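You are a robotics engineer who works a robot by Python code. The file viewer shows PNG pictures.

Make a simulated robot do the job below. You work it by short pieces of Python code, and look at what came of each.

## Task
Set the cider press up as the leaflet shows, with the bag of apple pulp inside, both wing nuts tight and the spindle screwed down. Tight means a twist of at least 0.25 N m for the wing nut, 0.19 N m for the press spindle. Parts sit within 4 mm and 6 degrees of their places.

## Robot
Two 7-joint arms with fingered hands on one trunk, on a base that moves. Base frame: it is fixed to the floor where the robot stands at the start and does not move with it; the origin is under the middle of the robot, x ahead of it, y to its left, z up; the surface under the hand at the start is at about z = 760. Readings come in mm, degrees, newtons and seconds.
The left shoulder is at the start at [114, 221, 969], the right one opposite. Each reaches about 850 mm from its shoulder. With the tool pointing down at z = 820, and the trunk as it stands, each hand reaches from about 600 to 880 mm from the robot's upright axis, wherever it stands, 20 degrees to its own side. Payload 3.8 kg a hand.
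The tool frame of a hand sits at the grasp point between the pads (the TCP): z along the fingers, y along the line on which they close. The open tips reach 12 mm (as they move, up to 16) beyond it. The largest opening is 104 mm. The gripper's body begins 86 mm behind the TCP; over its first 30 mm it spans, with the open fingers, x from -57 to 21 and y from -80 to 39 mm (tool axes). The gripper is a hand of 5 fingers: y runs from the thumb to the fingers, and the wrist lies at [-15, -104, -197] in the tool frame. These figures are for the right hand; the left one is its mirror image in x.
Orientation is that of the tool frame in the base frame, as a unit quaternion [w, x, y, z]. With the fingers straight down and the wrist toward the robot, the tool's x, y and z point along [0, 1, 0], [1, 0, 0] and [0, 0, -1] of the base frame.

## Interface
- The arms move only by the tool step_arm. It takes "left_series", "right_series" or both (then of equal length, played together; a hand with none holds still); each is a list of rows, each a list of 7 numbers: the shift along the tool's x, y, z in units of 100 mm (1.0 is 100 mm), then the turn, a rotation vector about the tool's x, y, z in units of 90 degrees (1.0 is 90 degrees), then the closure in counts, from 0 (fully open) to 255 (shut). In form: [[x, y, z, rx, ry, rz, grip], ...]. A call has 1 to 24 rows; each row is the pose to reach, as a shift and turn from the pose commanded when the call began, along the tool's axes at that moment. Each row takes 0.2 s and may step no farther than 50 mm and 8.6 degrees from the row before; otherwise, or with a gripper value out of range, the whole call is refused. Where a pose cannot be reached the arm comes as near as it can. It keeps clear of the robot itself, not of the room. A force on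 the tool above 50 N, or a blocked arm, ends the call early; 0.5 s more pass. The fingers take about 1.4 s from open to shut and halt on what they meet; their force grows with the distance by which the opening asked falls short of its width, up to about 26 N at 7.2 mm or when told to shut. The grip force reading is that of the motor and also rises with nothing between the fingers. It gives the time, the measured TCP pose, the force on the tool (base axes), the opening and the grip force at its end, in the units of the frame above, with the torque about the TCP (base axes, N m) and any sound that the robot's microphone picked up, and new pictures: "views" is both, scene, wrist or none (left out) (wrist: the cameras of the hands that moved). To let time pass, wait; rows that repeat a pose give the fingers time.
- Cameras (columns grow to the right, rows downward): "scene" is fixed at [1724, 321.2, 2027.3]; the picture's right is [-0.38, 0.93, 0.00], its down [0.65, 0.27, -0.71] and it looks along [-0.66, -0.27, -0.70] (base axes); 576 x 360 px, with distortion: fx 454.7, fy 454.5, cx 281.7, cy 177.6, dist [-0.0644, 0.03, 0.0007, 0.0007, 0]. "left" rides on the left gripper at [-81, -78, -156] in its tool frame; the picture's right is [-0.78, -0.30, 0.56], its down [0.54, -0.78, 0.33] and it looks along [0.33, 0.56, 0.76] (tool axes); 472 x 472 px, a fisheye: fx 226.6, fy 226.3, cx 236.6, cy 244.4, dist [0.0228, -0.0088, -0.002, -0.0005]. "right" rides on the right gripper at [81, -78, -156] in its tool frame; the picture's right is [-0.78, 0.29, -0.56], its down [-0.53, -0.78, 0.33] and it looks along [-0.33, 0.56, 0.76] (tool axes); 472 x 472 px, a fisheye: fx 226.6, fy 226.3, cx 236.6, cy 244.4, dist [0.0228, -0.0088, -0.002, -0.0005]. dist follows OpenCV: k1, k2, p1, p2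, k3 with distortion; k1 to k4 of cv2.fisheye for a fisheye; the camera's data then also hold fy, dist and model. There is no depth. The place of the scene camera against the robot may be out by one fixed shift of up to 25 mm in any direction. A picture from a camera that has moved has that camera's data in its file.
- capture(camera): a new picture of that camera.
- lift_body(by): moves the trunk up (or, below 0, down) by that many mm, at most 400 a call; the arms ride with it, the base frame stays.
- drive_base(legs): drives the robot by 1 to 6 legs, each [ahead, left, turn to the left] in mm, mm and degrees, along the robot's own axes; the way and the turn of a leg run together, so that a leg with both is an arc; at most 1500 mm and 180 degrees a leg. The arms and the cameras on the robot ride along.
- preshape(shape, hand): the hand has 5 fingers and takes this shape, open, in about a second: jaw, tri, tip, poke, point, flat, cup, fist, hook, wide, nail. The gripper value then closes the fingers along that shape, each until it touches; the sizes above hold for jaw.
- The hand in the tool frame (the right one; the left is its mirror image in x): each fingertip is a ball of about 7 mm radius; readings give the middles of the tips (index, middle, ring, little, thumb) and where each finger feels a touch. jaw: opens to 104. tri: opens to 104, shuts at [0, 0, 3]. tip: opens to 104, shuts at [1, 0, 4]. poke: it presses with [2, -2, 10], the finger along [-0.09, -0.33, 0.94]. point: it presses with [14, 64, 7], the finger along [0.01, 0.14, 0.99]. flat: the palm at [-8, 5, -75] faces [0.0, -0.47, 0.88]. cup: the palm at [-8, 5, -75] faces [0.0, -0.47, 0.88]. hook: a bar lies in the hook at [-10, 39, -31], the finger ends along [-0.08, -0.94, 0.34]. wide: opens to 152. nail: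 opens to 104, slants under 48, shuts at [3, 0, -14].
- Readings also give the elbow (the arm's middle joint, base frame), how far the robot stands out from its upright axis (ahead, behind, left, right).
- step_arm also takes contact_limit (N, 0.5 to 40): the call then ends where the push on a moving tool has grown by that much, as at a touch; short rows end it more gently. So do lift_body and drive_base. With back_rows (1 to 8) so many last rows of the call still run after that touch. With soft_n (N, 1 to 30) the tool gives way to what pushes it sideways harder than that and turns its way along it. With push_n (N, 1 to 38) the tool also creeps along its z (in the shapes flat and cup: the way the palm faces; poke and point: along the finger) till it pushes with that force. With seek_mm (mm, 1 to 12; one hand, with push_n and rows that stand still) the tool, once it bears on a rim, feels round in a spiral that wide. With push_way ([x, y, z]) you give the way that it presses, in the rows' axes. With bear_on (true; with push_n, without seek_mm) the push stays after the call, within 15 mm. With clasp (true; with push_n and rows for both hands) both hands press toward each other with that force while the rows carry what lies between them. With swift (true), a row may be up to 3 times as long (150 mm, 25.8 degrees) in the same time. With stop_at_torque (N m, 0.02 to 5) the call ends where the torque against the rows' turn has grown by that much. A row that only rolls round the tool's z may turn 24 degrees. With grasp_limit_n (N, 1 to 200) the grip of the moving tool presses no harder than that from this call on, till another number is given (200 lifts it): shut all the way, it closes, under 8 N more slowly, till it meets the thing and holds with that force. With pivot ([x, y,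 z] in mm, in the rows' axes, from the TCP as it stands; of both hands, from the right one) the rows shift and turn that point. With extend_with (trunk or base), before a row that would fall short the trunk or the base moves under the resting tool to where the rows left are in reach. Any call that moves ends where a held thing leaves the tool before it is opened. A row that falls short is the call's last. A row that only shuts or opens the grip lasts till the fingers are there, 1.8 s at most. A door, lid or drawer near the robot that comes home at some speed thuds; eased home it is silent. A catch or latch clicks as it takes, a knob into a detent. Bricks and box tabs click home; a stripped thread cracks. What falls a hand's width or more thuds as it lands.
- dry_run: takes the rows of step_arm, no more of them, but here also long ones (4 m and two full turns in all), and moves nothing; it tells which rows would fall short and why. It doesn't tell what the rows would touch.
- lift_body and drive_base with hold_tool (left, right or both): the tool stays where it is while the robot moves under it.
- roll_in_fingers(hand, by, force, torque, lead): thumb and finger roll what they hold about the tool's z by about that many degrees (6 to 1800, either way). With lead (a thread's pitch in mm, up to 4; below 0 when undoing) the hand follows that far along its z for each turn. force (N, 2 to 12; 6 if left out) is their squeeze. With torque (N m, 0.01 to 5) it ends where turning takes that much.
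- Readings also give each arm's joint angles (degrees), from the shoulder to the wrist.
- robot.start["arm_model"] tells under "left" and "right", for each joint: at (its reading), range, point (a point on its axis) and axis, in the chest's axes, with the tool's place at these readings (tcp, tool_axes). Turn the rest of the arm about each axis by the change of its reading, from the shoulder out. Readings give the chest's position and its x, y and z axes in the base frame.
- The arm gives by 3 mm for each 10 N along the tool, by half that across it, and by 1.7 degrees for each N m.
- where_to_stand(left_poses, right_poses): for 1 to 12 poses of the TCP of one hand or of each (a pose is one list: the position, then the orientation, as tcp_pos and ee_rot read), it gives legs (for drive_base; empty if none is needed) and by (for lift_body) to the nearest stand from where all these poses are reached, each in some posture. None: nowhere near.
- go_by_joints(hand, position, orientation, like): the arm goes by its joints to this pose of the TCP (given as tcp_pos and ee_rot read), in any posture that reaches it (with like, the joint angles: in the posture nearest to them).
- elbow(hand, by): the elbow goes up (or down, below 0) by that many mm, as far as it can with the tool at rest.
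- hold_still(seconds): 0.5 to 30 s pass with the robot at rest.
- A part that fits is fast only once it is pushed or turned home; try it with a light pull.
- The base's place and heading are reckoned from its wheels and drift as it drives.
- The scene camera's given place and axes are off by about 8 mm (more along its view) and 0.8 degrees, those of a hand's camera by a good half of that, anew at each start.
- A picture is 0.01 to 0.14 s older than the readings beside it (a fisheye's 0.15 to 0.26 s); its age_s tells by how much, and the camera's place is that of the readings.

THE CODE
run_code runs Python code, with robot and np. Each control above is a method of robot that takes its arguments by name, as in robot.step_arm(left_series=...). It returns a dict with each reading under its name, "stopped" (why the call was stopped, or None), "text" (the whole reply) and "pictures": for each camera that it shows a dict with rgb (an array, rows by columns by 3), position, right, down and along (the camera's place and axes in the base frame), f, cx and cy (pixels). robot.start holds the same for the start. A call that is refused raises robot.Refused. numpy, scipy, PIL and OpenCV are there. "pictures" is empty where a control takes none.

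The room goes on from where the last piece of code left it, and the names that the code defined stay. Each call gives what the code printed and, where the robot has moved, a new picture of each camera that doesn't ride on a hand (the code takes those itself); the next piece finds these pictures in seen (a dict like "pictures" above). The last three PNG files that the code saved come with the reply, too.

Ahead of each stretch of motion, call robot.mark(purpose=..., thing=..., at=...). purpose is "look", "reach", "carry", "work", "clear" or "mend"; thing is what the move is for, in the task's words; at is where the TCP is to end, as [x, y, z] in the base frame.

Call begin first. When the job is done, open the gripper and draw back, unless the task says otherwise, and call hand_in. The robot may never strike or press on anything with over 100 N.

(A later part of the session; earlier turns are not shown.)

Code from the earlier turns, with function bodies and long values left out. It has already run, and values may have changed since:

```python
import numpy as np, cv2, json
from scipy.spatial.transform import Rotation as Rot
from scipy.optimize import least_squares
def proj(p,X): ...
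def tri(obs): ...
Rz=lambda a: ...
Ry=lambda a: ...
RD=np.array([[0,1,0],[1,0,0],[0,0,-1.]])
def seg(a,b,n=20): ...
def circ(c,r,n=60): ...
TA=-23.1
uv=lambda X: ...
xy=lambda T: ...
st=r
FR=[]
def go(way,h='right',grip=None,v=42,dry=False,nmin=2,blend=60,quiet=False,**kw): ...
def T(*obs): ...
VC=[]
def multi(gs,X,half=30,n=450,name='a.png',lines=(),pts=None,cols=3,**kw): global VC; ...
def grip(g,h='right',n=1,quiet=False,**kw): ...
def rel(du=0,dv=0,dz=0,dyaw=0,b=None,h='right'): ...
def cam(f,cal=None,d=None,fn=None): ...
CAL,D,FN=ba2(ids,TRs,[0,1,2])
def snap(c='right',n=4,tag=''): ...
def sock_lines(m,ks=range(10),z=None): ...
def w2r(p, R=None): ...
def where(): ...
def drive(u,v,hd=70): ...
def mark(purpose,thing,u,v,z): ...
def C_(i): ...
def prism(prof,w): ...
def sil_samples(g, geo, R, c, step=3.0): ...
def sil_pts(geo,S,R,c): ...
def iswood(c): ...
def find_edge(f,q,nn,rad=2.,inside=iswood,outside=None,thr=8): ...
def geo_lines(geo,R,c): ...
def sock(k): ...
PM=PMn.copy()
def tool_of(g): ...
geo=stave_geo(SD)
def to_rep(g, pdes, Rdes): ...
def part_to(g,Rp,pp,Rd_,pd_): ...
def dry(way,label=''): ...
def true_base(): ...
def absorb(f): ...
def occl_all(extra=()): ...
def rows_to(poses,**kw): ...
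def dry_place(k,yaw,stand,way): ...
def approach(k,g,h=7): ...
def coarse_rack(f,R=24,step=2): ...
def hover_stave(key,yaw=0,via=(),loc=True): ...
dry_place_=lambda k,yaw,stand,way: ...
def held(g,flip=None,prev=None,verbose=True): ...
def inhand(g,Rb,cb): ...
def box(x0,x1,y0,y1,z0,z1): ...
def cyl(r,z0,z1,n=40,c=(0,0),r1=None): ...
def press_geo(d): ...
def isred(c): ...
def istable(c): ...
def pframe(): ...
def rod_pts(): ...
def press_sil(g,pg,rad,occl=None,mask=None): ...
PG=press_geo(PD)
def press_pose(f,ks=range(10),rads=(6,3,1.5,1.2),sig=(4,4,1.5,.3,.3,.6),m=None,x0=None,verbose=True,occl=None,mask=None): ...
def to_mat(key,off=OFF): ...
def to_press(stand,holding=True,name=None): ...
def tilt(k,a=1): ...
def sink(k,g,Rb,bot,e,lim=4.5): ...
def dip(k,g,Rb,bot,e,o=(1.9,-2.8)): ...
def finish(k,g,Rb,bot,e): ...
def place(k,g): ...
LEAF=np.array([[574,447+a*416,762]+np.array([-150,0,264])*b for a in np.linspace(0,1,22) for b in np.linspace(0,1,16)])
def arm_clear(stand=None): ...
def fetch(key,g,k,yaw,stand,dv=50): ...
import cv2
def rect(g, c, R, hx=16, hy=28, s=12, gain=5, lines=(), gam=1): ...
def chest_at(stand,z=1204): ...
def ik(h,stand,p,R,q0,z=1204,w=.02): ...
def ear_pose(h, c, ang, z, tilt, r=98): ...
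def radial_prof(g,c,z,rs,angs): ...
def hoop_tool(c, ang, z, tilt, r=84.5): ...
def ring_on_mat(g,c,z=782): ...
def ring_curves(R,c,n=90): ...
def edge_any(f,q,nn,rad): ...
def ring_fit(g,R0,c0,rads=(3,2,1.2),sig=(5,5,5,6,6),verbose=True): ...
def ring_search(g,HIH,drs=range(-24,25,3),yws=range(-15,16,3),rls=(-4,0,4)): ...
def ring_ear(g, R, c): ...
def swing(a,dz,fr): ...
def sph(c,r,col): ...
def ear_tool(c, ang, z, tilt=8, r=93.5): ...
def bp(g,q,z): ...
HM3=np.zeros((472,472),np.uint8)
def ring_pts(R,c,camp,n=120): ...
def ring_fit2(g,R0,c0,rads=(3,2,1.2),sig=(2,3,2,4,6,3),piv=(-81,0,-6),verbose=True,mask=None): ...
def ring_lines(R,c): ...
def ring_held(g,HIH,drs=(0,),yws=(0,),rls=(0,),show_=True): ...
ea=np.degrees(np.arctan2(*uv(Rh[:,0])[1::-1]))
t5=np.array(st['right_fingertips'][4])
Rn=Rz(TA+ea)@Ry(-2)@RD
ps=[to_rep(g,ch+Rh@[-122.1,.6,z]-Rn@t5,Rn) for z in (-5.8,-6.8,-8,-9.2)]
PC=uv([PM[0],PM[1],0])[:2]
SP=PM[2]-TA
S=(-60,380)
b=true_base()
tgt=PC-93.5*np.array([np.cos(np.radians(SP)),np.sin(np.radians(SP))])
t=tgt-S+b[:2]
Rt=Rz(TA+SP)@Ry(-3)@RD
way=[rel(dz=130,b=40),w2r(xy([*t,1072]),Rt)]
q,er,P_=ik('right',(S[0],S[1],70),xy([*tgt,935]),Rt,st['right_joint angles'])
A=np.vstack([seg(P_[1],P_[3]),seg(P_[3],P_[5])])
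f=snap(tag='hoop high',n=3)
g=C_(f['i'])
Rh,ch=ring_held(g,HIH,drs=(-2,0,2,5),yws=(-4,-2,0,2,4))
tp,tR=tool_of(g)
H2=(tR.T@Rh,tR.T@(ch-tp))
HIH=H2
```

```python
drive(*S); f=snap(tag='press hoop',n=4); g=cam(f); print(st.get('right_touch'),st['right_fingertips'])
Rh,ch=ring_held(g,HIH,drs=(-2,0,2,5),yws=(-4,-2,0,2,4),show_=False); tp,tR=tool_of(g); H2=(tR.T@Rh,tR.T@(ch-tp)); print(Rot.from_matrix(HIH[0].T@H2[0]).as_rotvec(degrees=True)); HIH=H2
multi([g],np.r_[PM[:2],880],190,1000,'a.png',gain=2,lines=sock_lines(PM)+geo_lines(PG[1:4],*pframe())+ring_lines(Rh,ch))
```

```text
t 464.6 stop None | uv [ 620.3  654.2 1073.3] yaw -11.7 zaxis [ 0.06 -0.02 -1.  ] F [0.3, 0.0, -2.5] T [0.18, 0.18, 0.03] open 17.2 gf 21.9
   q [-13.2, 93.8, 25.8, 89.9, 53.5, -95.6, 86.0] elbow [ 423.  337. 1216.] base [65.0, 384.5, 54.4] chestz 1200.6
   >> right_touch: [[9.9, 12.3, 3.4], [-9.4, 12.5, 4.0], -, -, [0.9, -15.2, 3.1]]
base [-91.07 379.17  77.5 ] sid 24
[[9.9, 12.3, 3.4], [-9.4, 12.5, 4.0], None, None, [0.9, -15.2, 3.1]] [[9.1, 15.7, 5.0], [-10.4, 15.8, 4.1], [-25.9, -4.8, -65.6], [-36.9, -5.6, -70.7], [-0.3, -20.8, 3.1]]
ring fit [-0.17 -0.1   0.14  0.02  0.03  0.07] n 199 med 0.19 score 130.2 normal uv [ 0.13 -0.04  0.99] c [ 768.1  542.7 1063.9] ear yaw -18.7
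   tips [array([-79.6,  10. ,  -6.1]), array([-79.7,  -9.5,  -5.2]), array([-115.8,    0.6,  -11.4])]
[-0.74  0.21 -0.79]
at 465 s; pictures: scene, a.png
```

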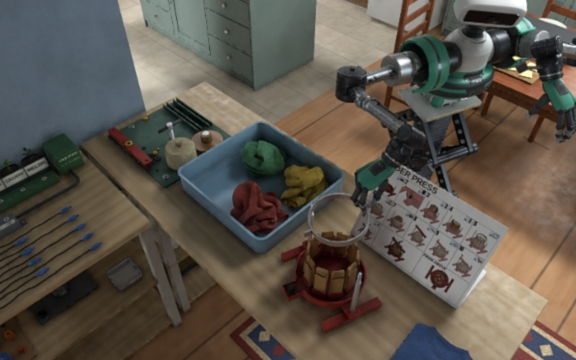

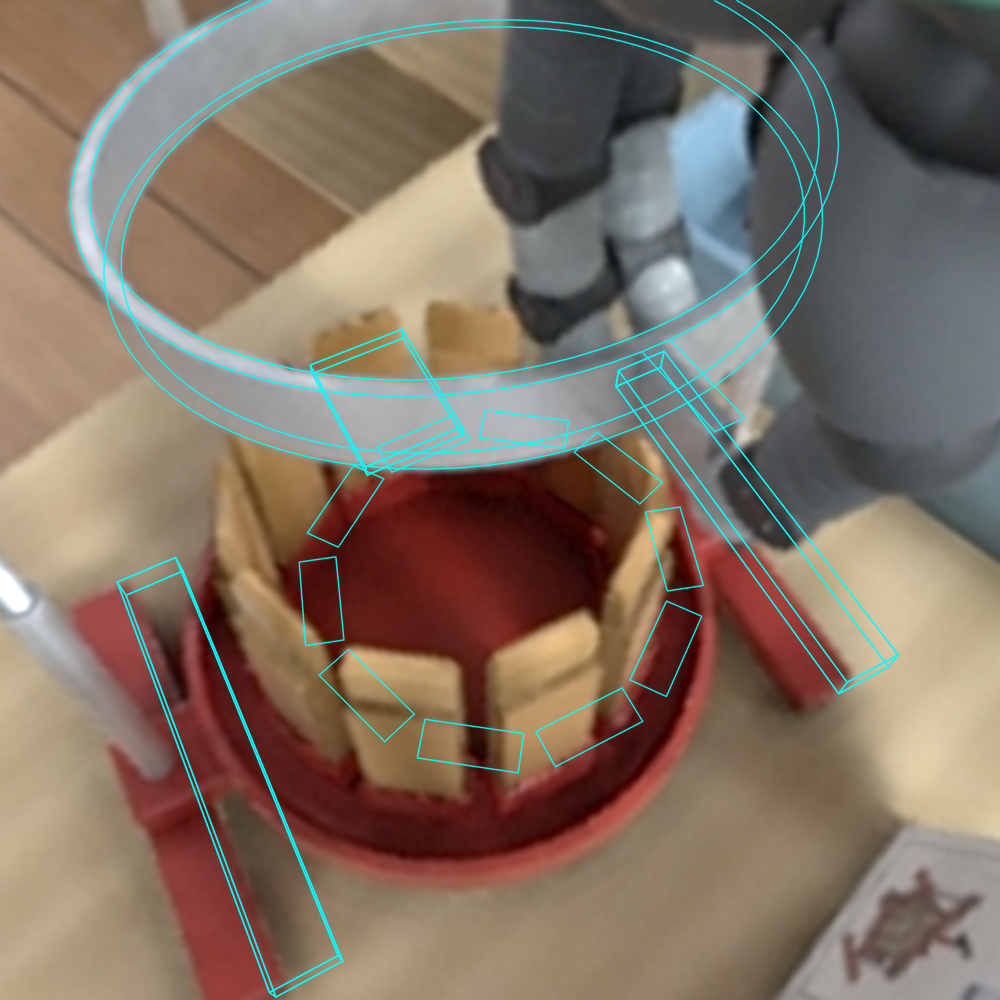

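```python
def ring_mask(g,R,c,base=None):
    M=(1-HM3).astype(np.uint8) if base is None else base.copy(); a=np.linspace(0,2*np.pi,121); d=np.c_[np.cos(a),np.sin(a),0*a]
    Q=[proj(g,(d*r+[0,0,z])@R.T+c) for r,z in ((81,0),(85,0),(85,-20),(81,-20))]
    for i in range(120): cv2.fillConvexPoly(M,cv2.convexHull(np.round(np.array([q[j] for q in Q for j in (i,i+1)])).astype(np.int32)),0)
    for s in (1,-1): cv2.fillConvexPoly(M,cv2.convexHull(np.round(proj(g,np.array([[s*x,y,z] for x in (85,108) for y in (-3,3) for z in (0,-20)])@R.T+c)).astype(np.int32)),0)
    yy,xx=np.mgrid[:472,:472]; M[np.hypot(xx-236.6,yy-244.4)>228]=0
    return cv2.erode(M,np.ones((5,5),np.uint8))
M=ring_mask(g,Rh,ch)
FN[f['i']],_=press_pose(f,ks=[],rads=(18,4,3,1.5,1.2),sig=(25,25,1.5,.2,.2,1.5),occl=occl_all(),mask=M); absorb(f); g=C_(f['i']); print(where(),true_base())
tp,tR=tool_of(g); Rh,ch=tR@HIH[0],tp+tR@HIH[1]; print(uv(ch))
def stave_nom(k,ztop=925): cs_,Rs_=sock(k); c=cs_+Rs_@[-2.2,0,0]; c[2]=ztop; return Rs_,c
multi([g],np.r_[PM[:2],860],170,1000,'a.png',gain=2,lines=sum([geo_lines(geo,*stave_nom(k)) for k in range(10)],[])+geo_lines(PG[1:4],*pframe()))
```

```text
frame 161 fn [-13.39 -19.01   1.44  -0.05  -0.09  -0.14] n 112 0 med 0.1
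[ 669.84  552.12 1072.86  -18.82] [-70.43 367.34  70.34]
[ 760.42  520.38 1065.59]
at 465 s; pictures: a.png
```

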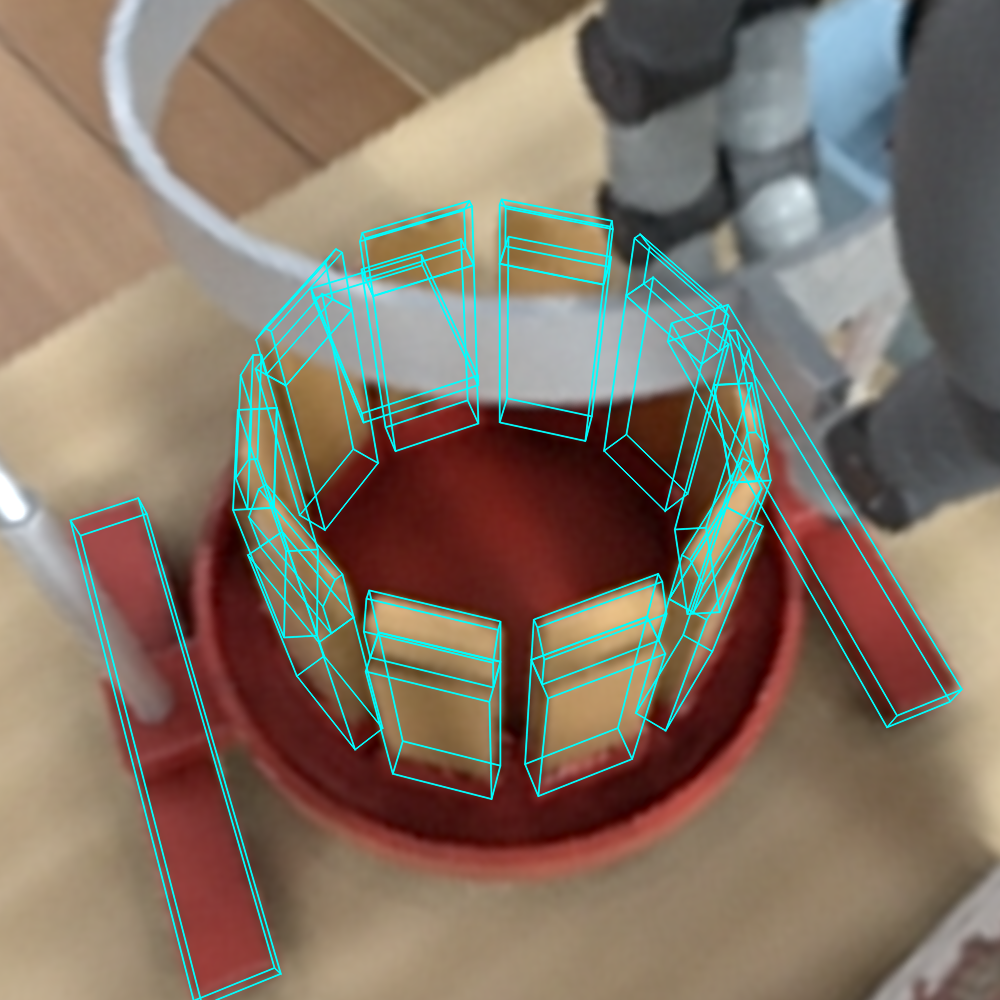

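```python
def ring_goal(zfar,th=8.):
    # ring pose with its bottom circle centred on the press axis, far bottom edge at zfar
    R=Rz(PM[2])@Ry(th); cb=np.array([PM[0],PM[1],zfar+81*np.sin(np.radians(th))]); return R,cb+R@[0,0,20]
Rd_,cd_=ring_goal(935)
top=part_to(g,Rh,ch,*ring_goal(1005)); go([top+(15,),part_to(g,Rh,ch,Rd_,cd_)],v=22,quiet=True); print(st['stopped'],st['right_force'],st['right_joint angles']); arm_clear()
STG=[(V@stave_nom(k)[0].T+stave_nom(k)[1],F) for k in range(10) for V,F in [prism([(-4,-7),(-1.3,0),(1.3,0),(4,-7),(4,-29),(-4,-29)],18.2),prism([(-4,-29),(8.4,-29),(8.4,-105),(-4,-105)],18.2)]]
def press_fit2(f,M,rads=(3,2,1.2),sig=(4,4,2.5,.4,.4,.6),x0=None,verbose=True,extra_occl=None):
    x=np.zeros(6) if x0 is None else x0.copy(); sig=np.array(sig,float); R,c=pframe(); I=np.eye(3); z=np.zeros(3); oc=occl_all()
    for rad in rads:
        g=cam(f,fn=x); S,qs,ns=press_sil(g,PG,rad,oc,M); Xs=sil_pts(PG,S,R,c)
        S2=sil_samples(g,STG,I,z); X2=sil_pts(STG,S2,I,z); n2=np.array([s[4] for s in S2]); q0=proj(g,X2); q2,ok=find_edge(f,q0,n2,rad,inside=iswood); qi=np.clip(q0.round().astype(int),0,471); ok&=(M[qi[:,1],qi[:,0]]>0)&(X2[:,2]>826)
        XX,QQ,NN=np.vstack([Xs,X2[ok]]),np.vstack([qs,q2[ok]]),np.vstack([ns,n2[ok]]); WW=np.r_[np.full(len(Xs),.7),np.full(ok.sum(),.5)]
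        def fun(x):
            r=((proj(cam(f,fn=x),XX)-QQ)*NN).sum(1)/max(.45,rad/4); return np.r_[np.sign(r)*np.sqrt(2*np.log1p(r*r/2))*WW,x/sig]
        sol=least_squares(fun,x,x_scale=np.minimum(sig,1)); x=sol.x
    if verbose: print('frame',f['i'],'fn',x,'n',len(Xs),ok.sum(),'med',round(float(np.median(np.abs(sol.fun[:-6]/WW))*.45),2))
    return x
def look_ring(x0=None):
    global HIH
    f=snap(tag='hoop over',n=4); g=cam(f); Rh,ch=ring_held(g,HIH,drs=(-2,0,2),yws=(-2,0,2),show_=False); tp,tR=tool_of(g); HIH=(tR.T@Rh,tR.T@(ch-tp))
    FN[f['i']]=press_fit2(f,ring_mask(g,Rh,ch),rads=(4,3,2,1.2),x0=x0); g=C_(f['i']); tp,tR=tool_of(g); Rh,ch=tR@HIH[0],tp+tR@HIH[1]; Rp,cp=pframe()
    print('bottom centre in press frame',Rp.T@(ch+Rh@[0,0,-20]-cp),'turn',Rot.from_matrix(Rp.T@Rh).as_rotvec(degrees=True),'far/near bottom z',(ch+Rh@[81,0,-20])[2].round(1),(ch+Rh@[-81,0,-20])[2].round(1))
    multi([g],np.r_[PM[:2],905],125,1000,'a.png',gain=2,lines=geo_lines(STG[0::2],np.eye(3),np.zeros(3))+geo_lines(PG[1:4],*pframe())+ring_lines(Rh,ch))
    return g,Rh,ch
g,Rh,ch=look_ring()
```

```text
None [0.0, 0.3, -2.4] [-24.7, 95.7, 19.9, 87.8, 55.1, -81.2, 96.4]
elbow [ 421.  288. 1222.] to leaflet 180 lowest over table 1163
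ring fit [-0.31 -0.22  0.32 -0.03  0.05  0.15] n 198 med 0.19 score 130.7 normal uv [ 0.14 -0.05  0.99] c [769.7 521.  963.6] ear yaw -18.9
   tips [array([-78.9,  10.7,  -6.6]), array([-79.1,  -8.8,  -5.8]), array([-115.1,    1.6,  -12.2])]
frame 162 fn [ 0.43  4.44 -1.3  -0.37 -0.21 -0.23] n 132 210 med 0.22
bottom centre in press frame [ -2.02  -1.17 943.96] turn [-0.02  7.89  0.06] far/near bottom z 932.8 955.1
at 467 s; pictures: scene, a.png
```

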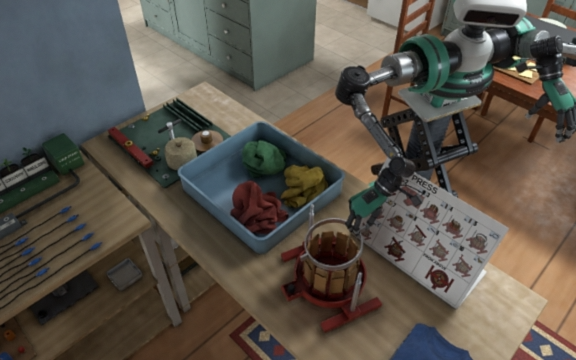

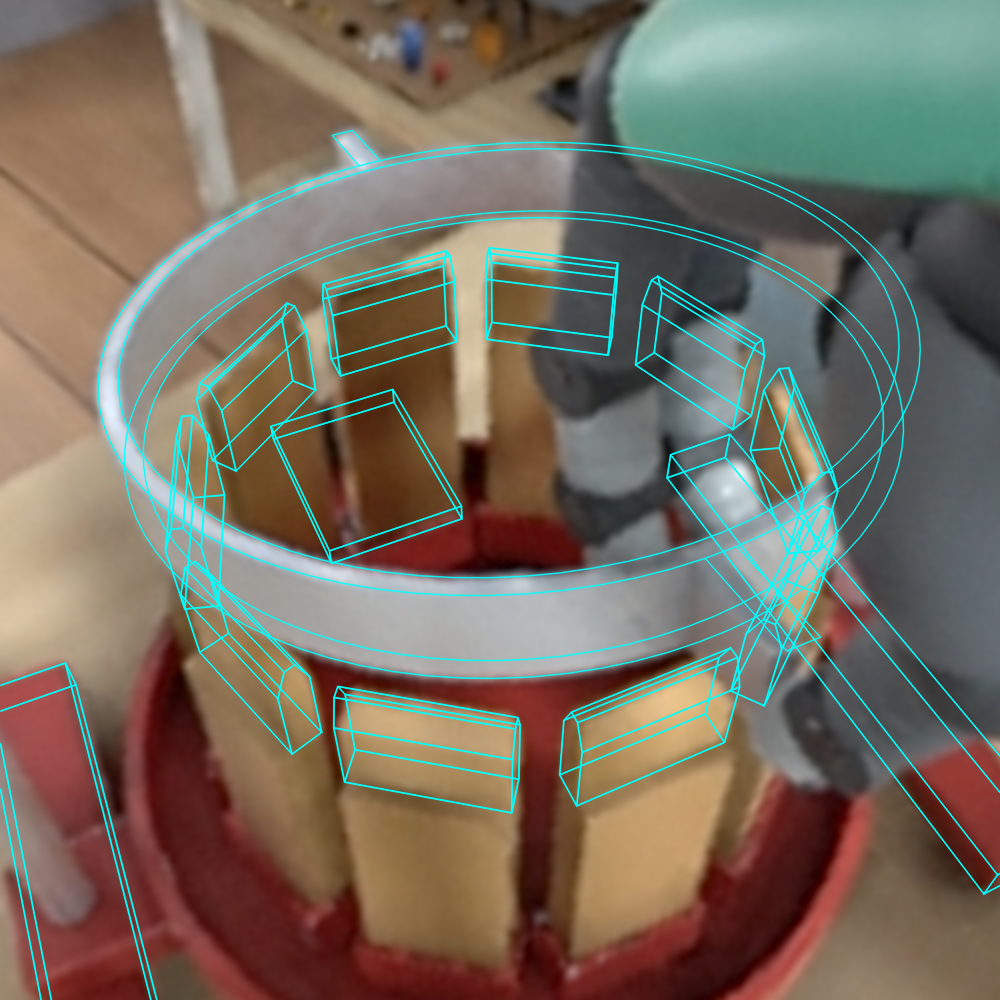

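```python
rows_to([part_to(g,Rh,ch,*ring_goal(z)) for z in (931,927,922,917,913,911)],contact_limit=3)
g,Rh,ch=look_ring(x0=FN[g['i']]); print(st['right_ft_torque'],st.get('right_touch'))
```

```text
None F [-0.4, -0.6, -3.0] z 953.4 []
ring fit [ 0.01  0.04 -0.01  0.01  0.   -0.03] n 199 med 0.19 score 131.8 normal uv [ 0.14 -0.04  0.99] c [773.5 524.3 942.3] ear yaw -19.1
   tips [array([-79.1,  10.7,  -6.7]), array([-80.1,  -8.1,  -6.5]), array([-115.2,    1.4,  -12.3])]
frame 163 fn [ 1.17 -1.11  2.2   0.01  0.13 -0.14] n 160 152 med 0.19
bottom centre in press frame [  2.82  -0.37 924.49] turn [-0.29  8.36 -0.03] far/near bottom z 912.7 936.3
[0.15, 0.22, 0.01] [[10.9, 12.2, 3.9], [-10.4, 11.3, 2.8], None, None, [0.4, -15.3, 3.7]]
at 468 s; pictures: scene, a.png
```

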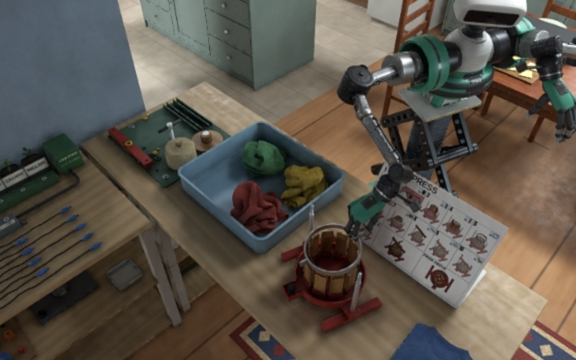

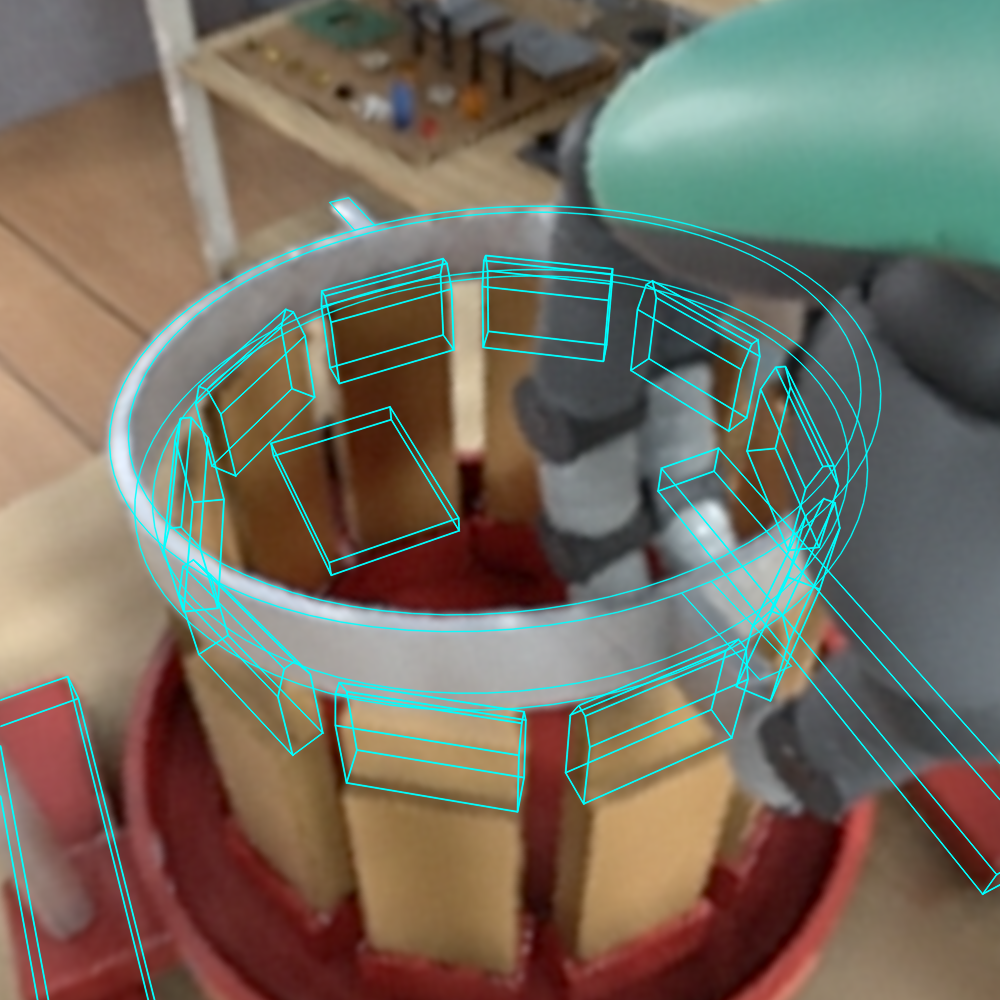

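```python
X0=stave_nom(0)[1]; X1=stave_nom(1)[1]
multi([g,C_(162),g,C_(162)],np.array([X0,X0,stave_nom(3)[1],stave_nom(3)[1]]),62,640,'a.png',gain=2.2,cols=2)
```

```text
at 468 s; pictures: a.png
```

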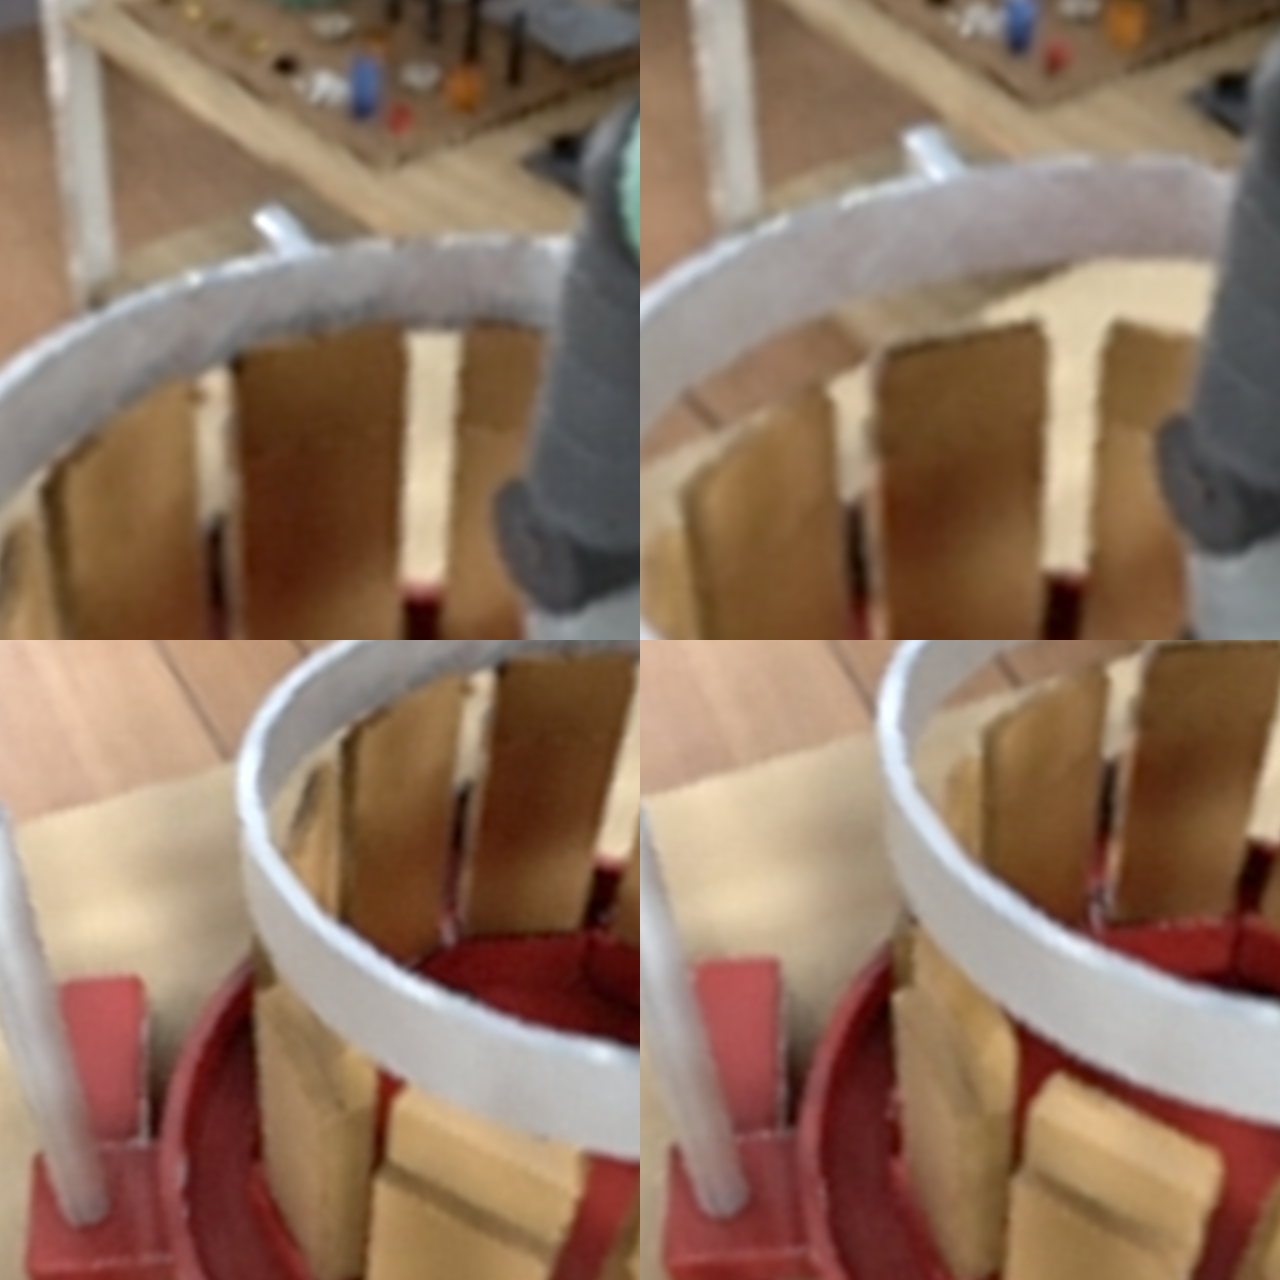

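```python
Rp,cp=pframe()
def ring_goal2(z,dx): R,c=ring_goal(z,8.3); return R,c+Rp@[dx,0,0]
rows_to([part_to(g,Rh,ch,*ring_goal2(z,dx)) for z,dx in ((910,1.6),(906,.9),(902,.8),(899,.8),(896.5,.8),(894,.8))],contact_limit=3.5)
g,Rh,ch=look_ring(x0=FN[g['i']]); print(st['right_ft_torque'],st.get('right_touch'))
multi([g],np.r_[PM[:2],905],125,1000,'b.png',gain=2)
```

```text
stopped in row 6 (right hand F [-0.2, 0.8, -2.0] z 935.6 []
ring fit [ 0.38  0.24 -0.49  0.07 -0.14 -0.18] n 193 med 0.2 score 130.7 normal uv [ 0.11 -0.04  0.99] c [771.6 524.9 927.4] ear yaw -18.4
   tips [array([-80.2,   8.5,  -3.9]), array([-80.4,  -8.6,  -5.1]), array([-115.3,    1.2,  -10.1])]
frame 164 fn [ 1.99 -1.44  0.52  0.14  0.22 -0.09] n 144 124 med 0.19
bottom centre in press frame [  1.74   0.19 907.3 ] turn [0.09 7.07 0.67] far/near bottom z 897.3 917.3
[0.14, 0.13, 0.04] [[9.1, 11.8, 3.5], [-11.1, 10.4, 3.0], None, None, [-0.7, -16.1, 4.4]]
at 470 s; pictures: scene, a.png, b.png
```

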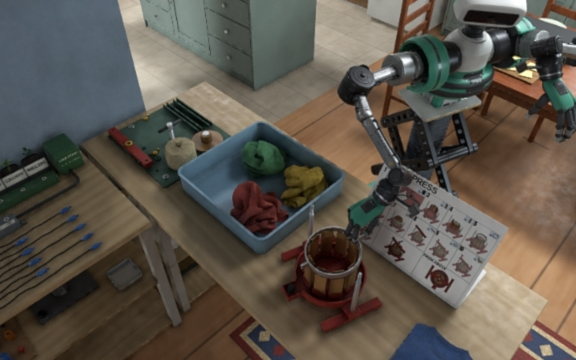

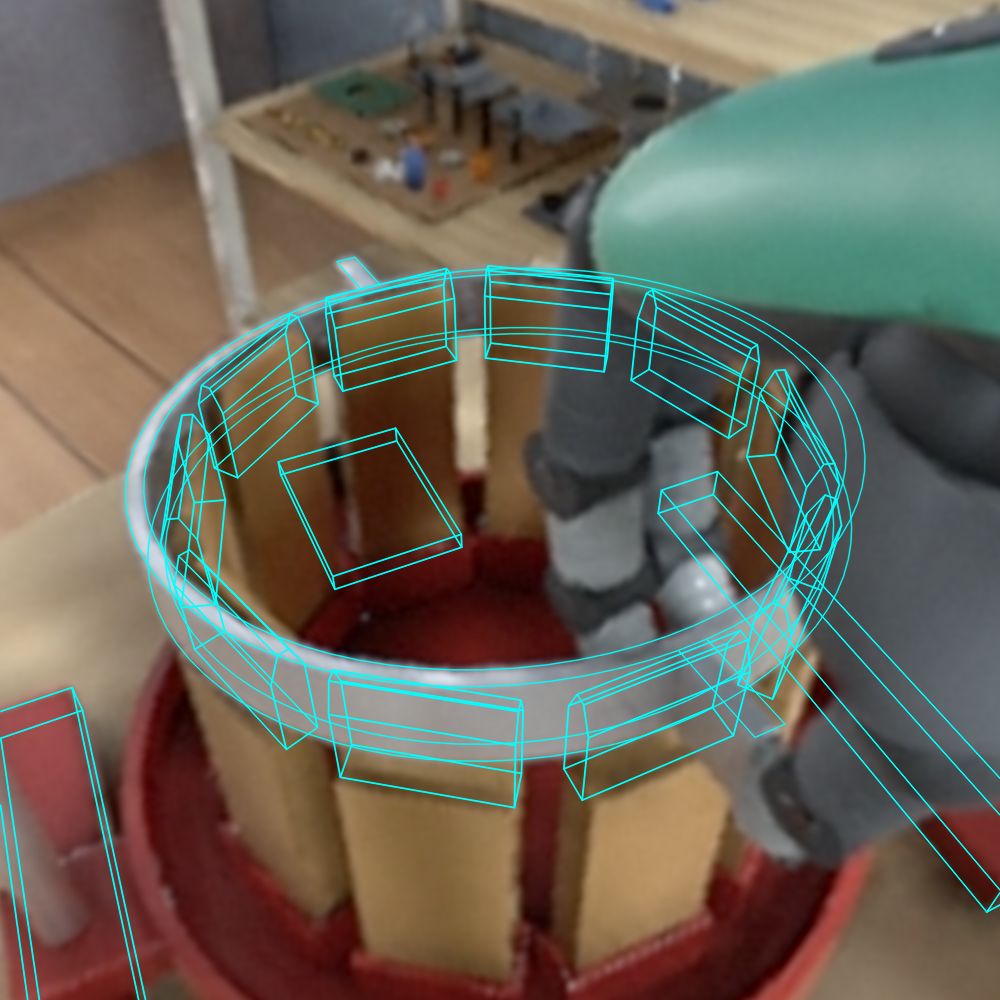

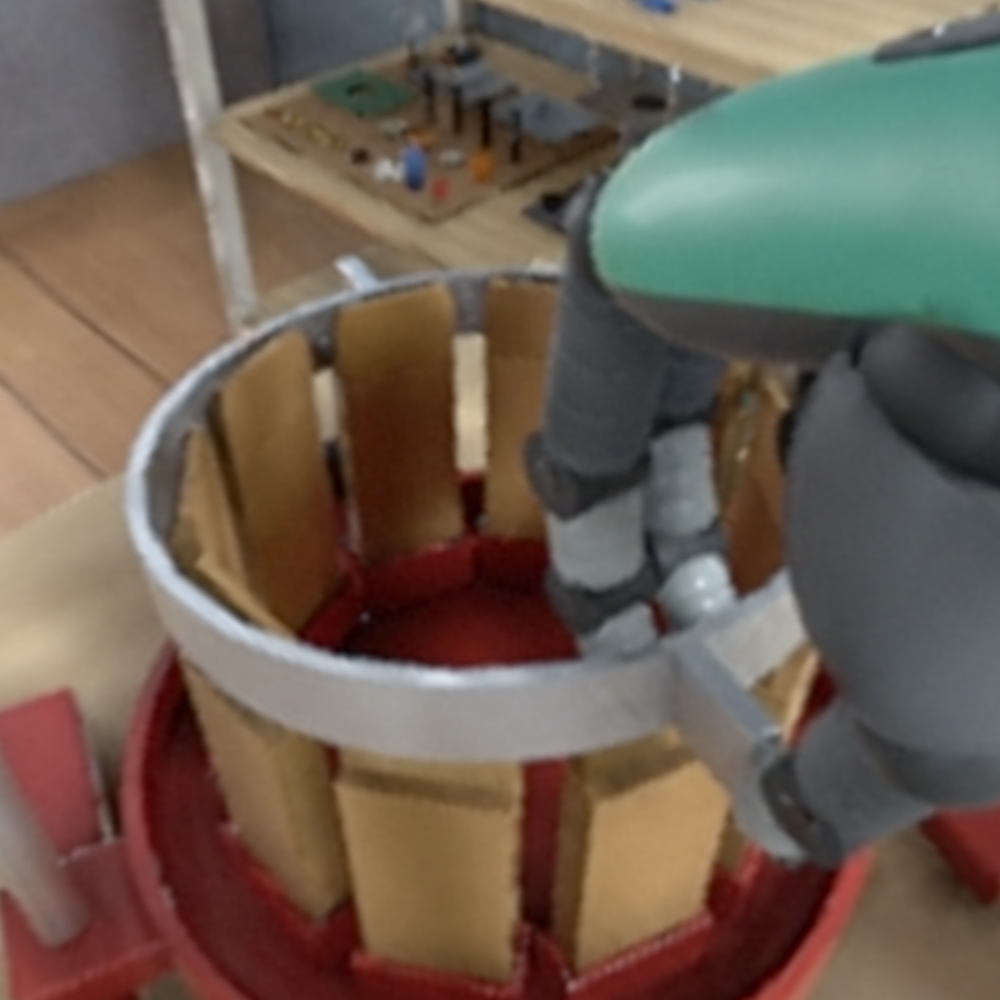

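```python
mark('clear','hoop',690,550,985)
r=grip(165,quiet=True); print([l for l in r['text'].split('\n') if 'heard' in l or 'sound' in l],st.get('right_touch'),st['right_force'])
go([rel(dz=45)],v=20,quiet=True)
f=snap(tag='hoop placed',n=4); g0=g; FN[f['i']]=FN[g['i']].copy(); g=C_(f['i']); Rh=Rz(PM[2]); ch=np.array([PM[0],PM[1],915.])
FN[f['i']]=press_fit2(f,ring_mask(g,Rh,ch),rads=(4,3,2,1.2),x0=FN[f['i']]); g=C_(f['i'])
multi([g],np.r_[PM[:2],905],125,1000,'b.png',gain=2)
S_=[ring_fit2(g,Rh@Ry(t),ch+[0,0,dz],piv=(0,0,0),sig=(2,2,3,2,2,4),verbose=False) for dz in (-3,0,3,6) for t in (0,3)]; b_=max(S_,key=lambda s:s[2]); Rh,ch,_=ring_fit2(g,b_[0],b_[1],piv=(0,0,0),rads=(1.5,1.2))
print(Rp.T@(ch-cp),Rot.from_matrix(Rp.T@Rh).as_rotvec(degrees=True))
multi([g],np.r_[PM[:2],905],125,1000,'a.png',gain=2,lines=ring_lines(Rh,ch))
```

```text
[] None [0.3, 0.2, 0.2]
frame 165 fn [ 0.29  1.54 -1.66 -0.34 -0.05 -0.17] n 128 119 med 0.19
ring fit [ 0.35 -0.06 -0.6   0.18 -0.16  0.11] n 208 med 0.14 score 146.1 normal uv [-0.01 -0.    1.  ] c [771.3 525.  914. ] ear yaw -18.8
[  2.37   0.55 914.02] [ 0.34 -0.5   0.43]
at 474 s; pictures: scene, b.png, a.png
```

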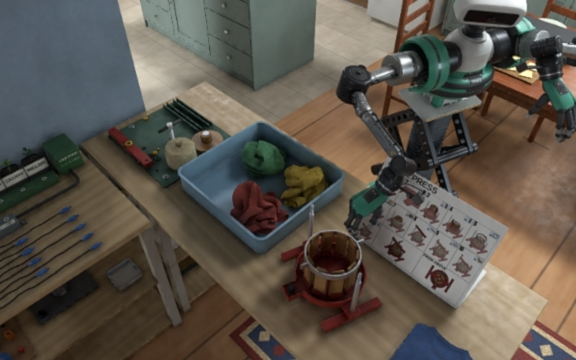

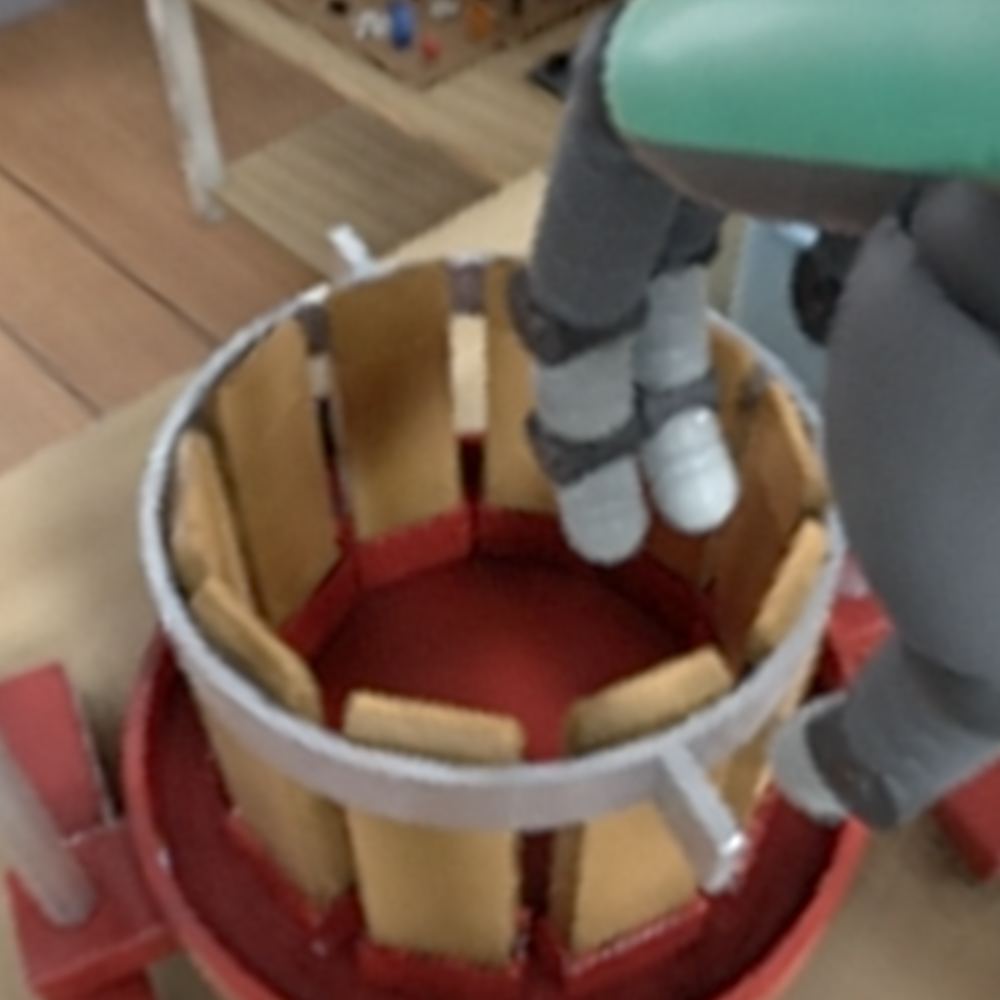

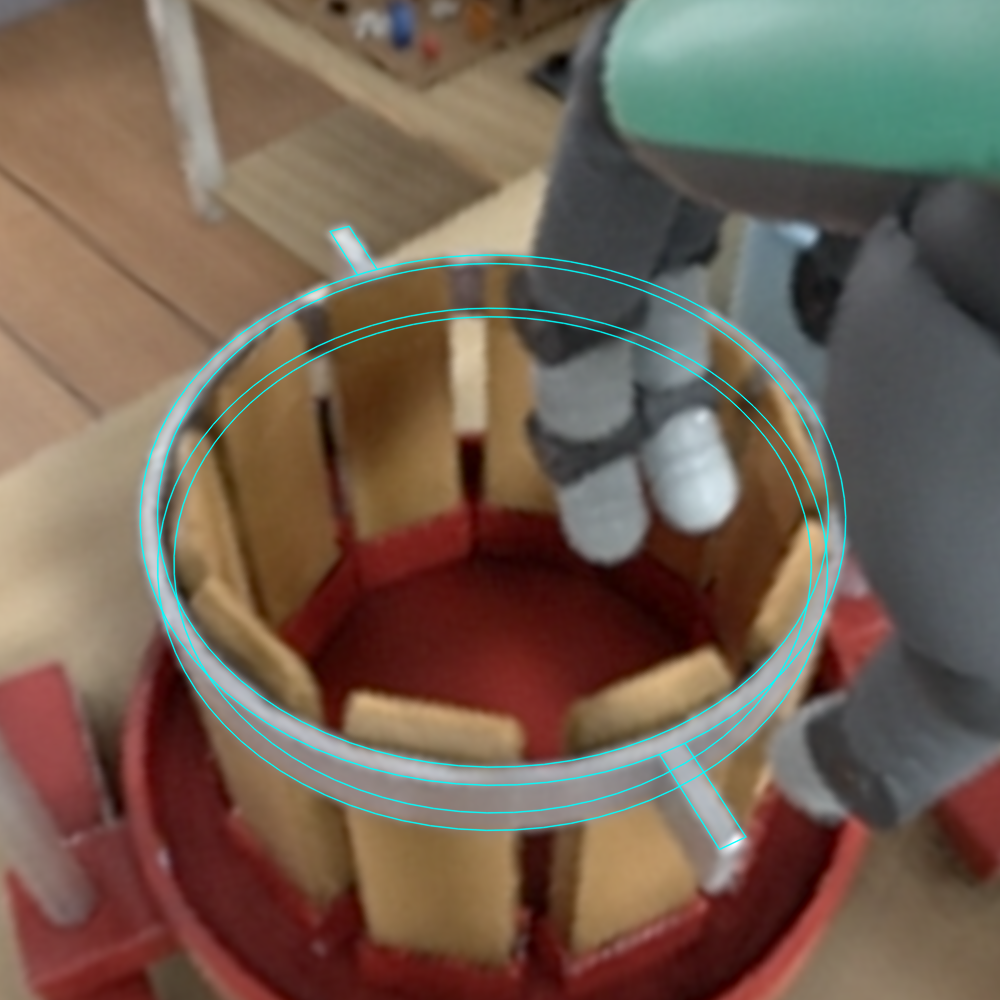

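```python
B0=xy([767,-252,830]); ok=[]
for x in FR:
    if x['cam']=='right' and (x['i'] in FN or x['i'] in (3,4,5)):
        gg=C_(x['i']); v=B0-gg['position']; d=np.linalg.norm(v); q=proj(gg,B0)[0]
        if d<520 and v@gg['along']/d>.62 and HM3[int(np.clip(q[1],0,471)),int(np.clip(q[0],0,471))]==0: ok.append((x['i'],int(d),uv(gg['position']).round().tolist()))
print(ok)
multi([C_(i) for i in (3,19,129,34,160,128)],B0,85,500,'a.png',gain=1.5)
```

```text
[(3, 426, [554.0, -287.0, 1198.0]), (4, 259, [763.0, -251.0, 1089.0]), (5, 161, [776.0, -242.0, 991.0]), (8, 154, [776.0, -242.0, 984.0]), (9, 382, [715.0, -277.0, 1208.0]), (19, 320, [659.0, -238.0, 1132.0]), (20, 422, [530.0, -404.0, 1145.0]), (21, 379, [523.0, -397.0, 1082.0]), (22, 352, [524.0, -399.0, 1039.0]), (24, 370, [533.0, -400.0, 1075.0]), (25, 466, [561.0, -413.0, 1216.0]), (34, 392, [472.0, -298.0, 1084.0]), (67, 455, [481.0, -332.0, 1176.0]), (68, 400, [474.0, -348.0, 1085.0]), (75, 411, [682.0, -453.0, 1179.0]), (83, 482, [472.0, -412.0, 1177.0]), (84, 416, [475.0, -401.0, 1086.0]), (94, 483, [484.0, -436.0, 1177.0]), (95, 437, [476.0, -456.0, 1085.0]), (111, 483, [521.0, -488.0, 1173.0]), (112, 405, [530.0, -455.0, 1089.0]), (128, 418, [537.0, -290.0, 1178.0]), (129, 351, [531.0, -292.0, 1087.0]), (160, 404, [715.0, -167.0, 1222.0])]
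at 474 s; pictures: a.png
```

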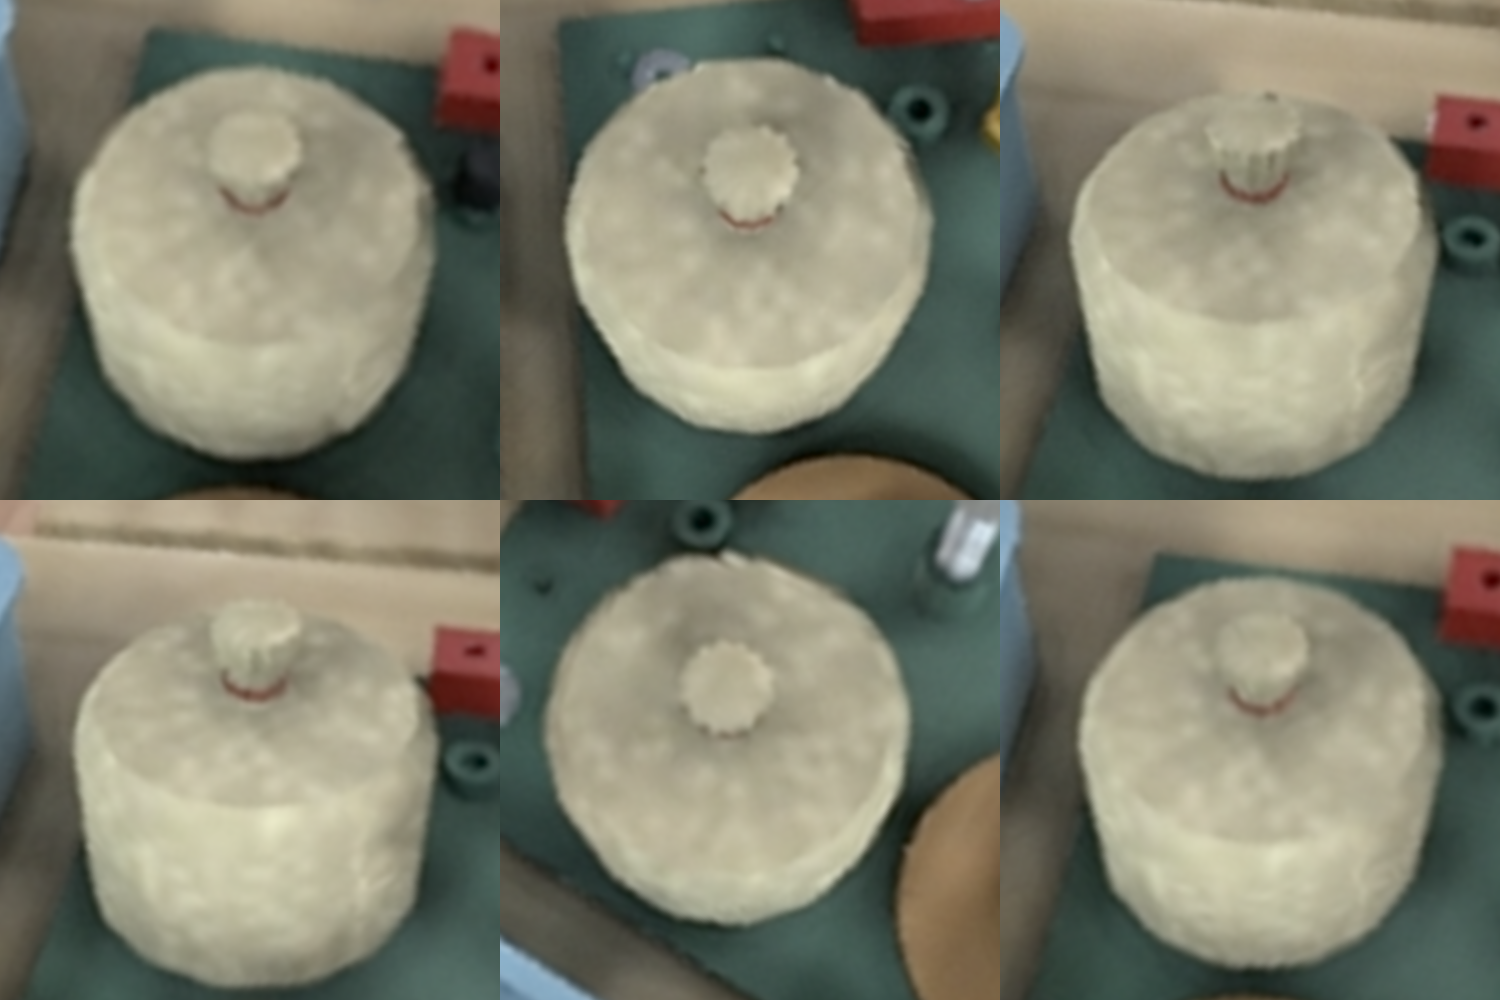

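```python
print('knot top',T((VC[0],(255,146)),(VC[1],(750,170)),(VC[2],(1253,124)),(VC[3],(255,622)),(VC[4],(727,687)),(VC[5],(1264,645))))
K=tri([(VC[0],(255,146)),(VC[1],(750,170)),(VC[2],(1253,124)),(VC[3],(255,622)),(VC[4],(727,687)),(VC[5],(1264,645))])[0]
bc=np.r_[K[:2],0]
L=[circ(K,14),circ(bc+[0,0,853],10.5),circ(bc+[0,0,847],57),circ(bc+[0,0,764],58),circ(bc+[0,0,810],61)]
multi([C_(i) for i in (3,19,129,34,22,5)],B0,85,500,'a.png',gain=1.5,lines=L)
P0=xy([632.7,-271,795])
multi([C_(i) for i in (3,19,129,34,22,160)],P0,85,500,'b.png',gain=1.5)
```

```text
knot top (array([ 775.7, -253.2,  877.4]), array([1.3, 0.9, 1.7, 1.2, 1.8, 2. ]))
at 474 s; pictures: a.png, b.png
```

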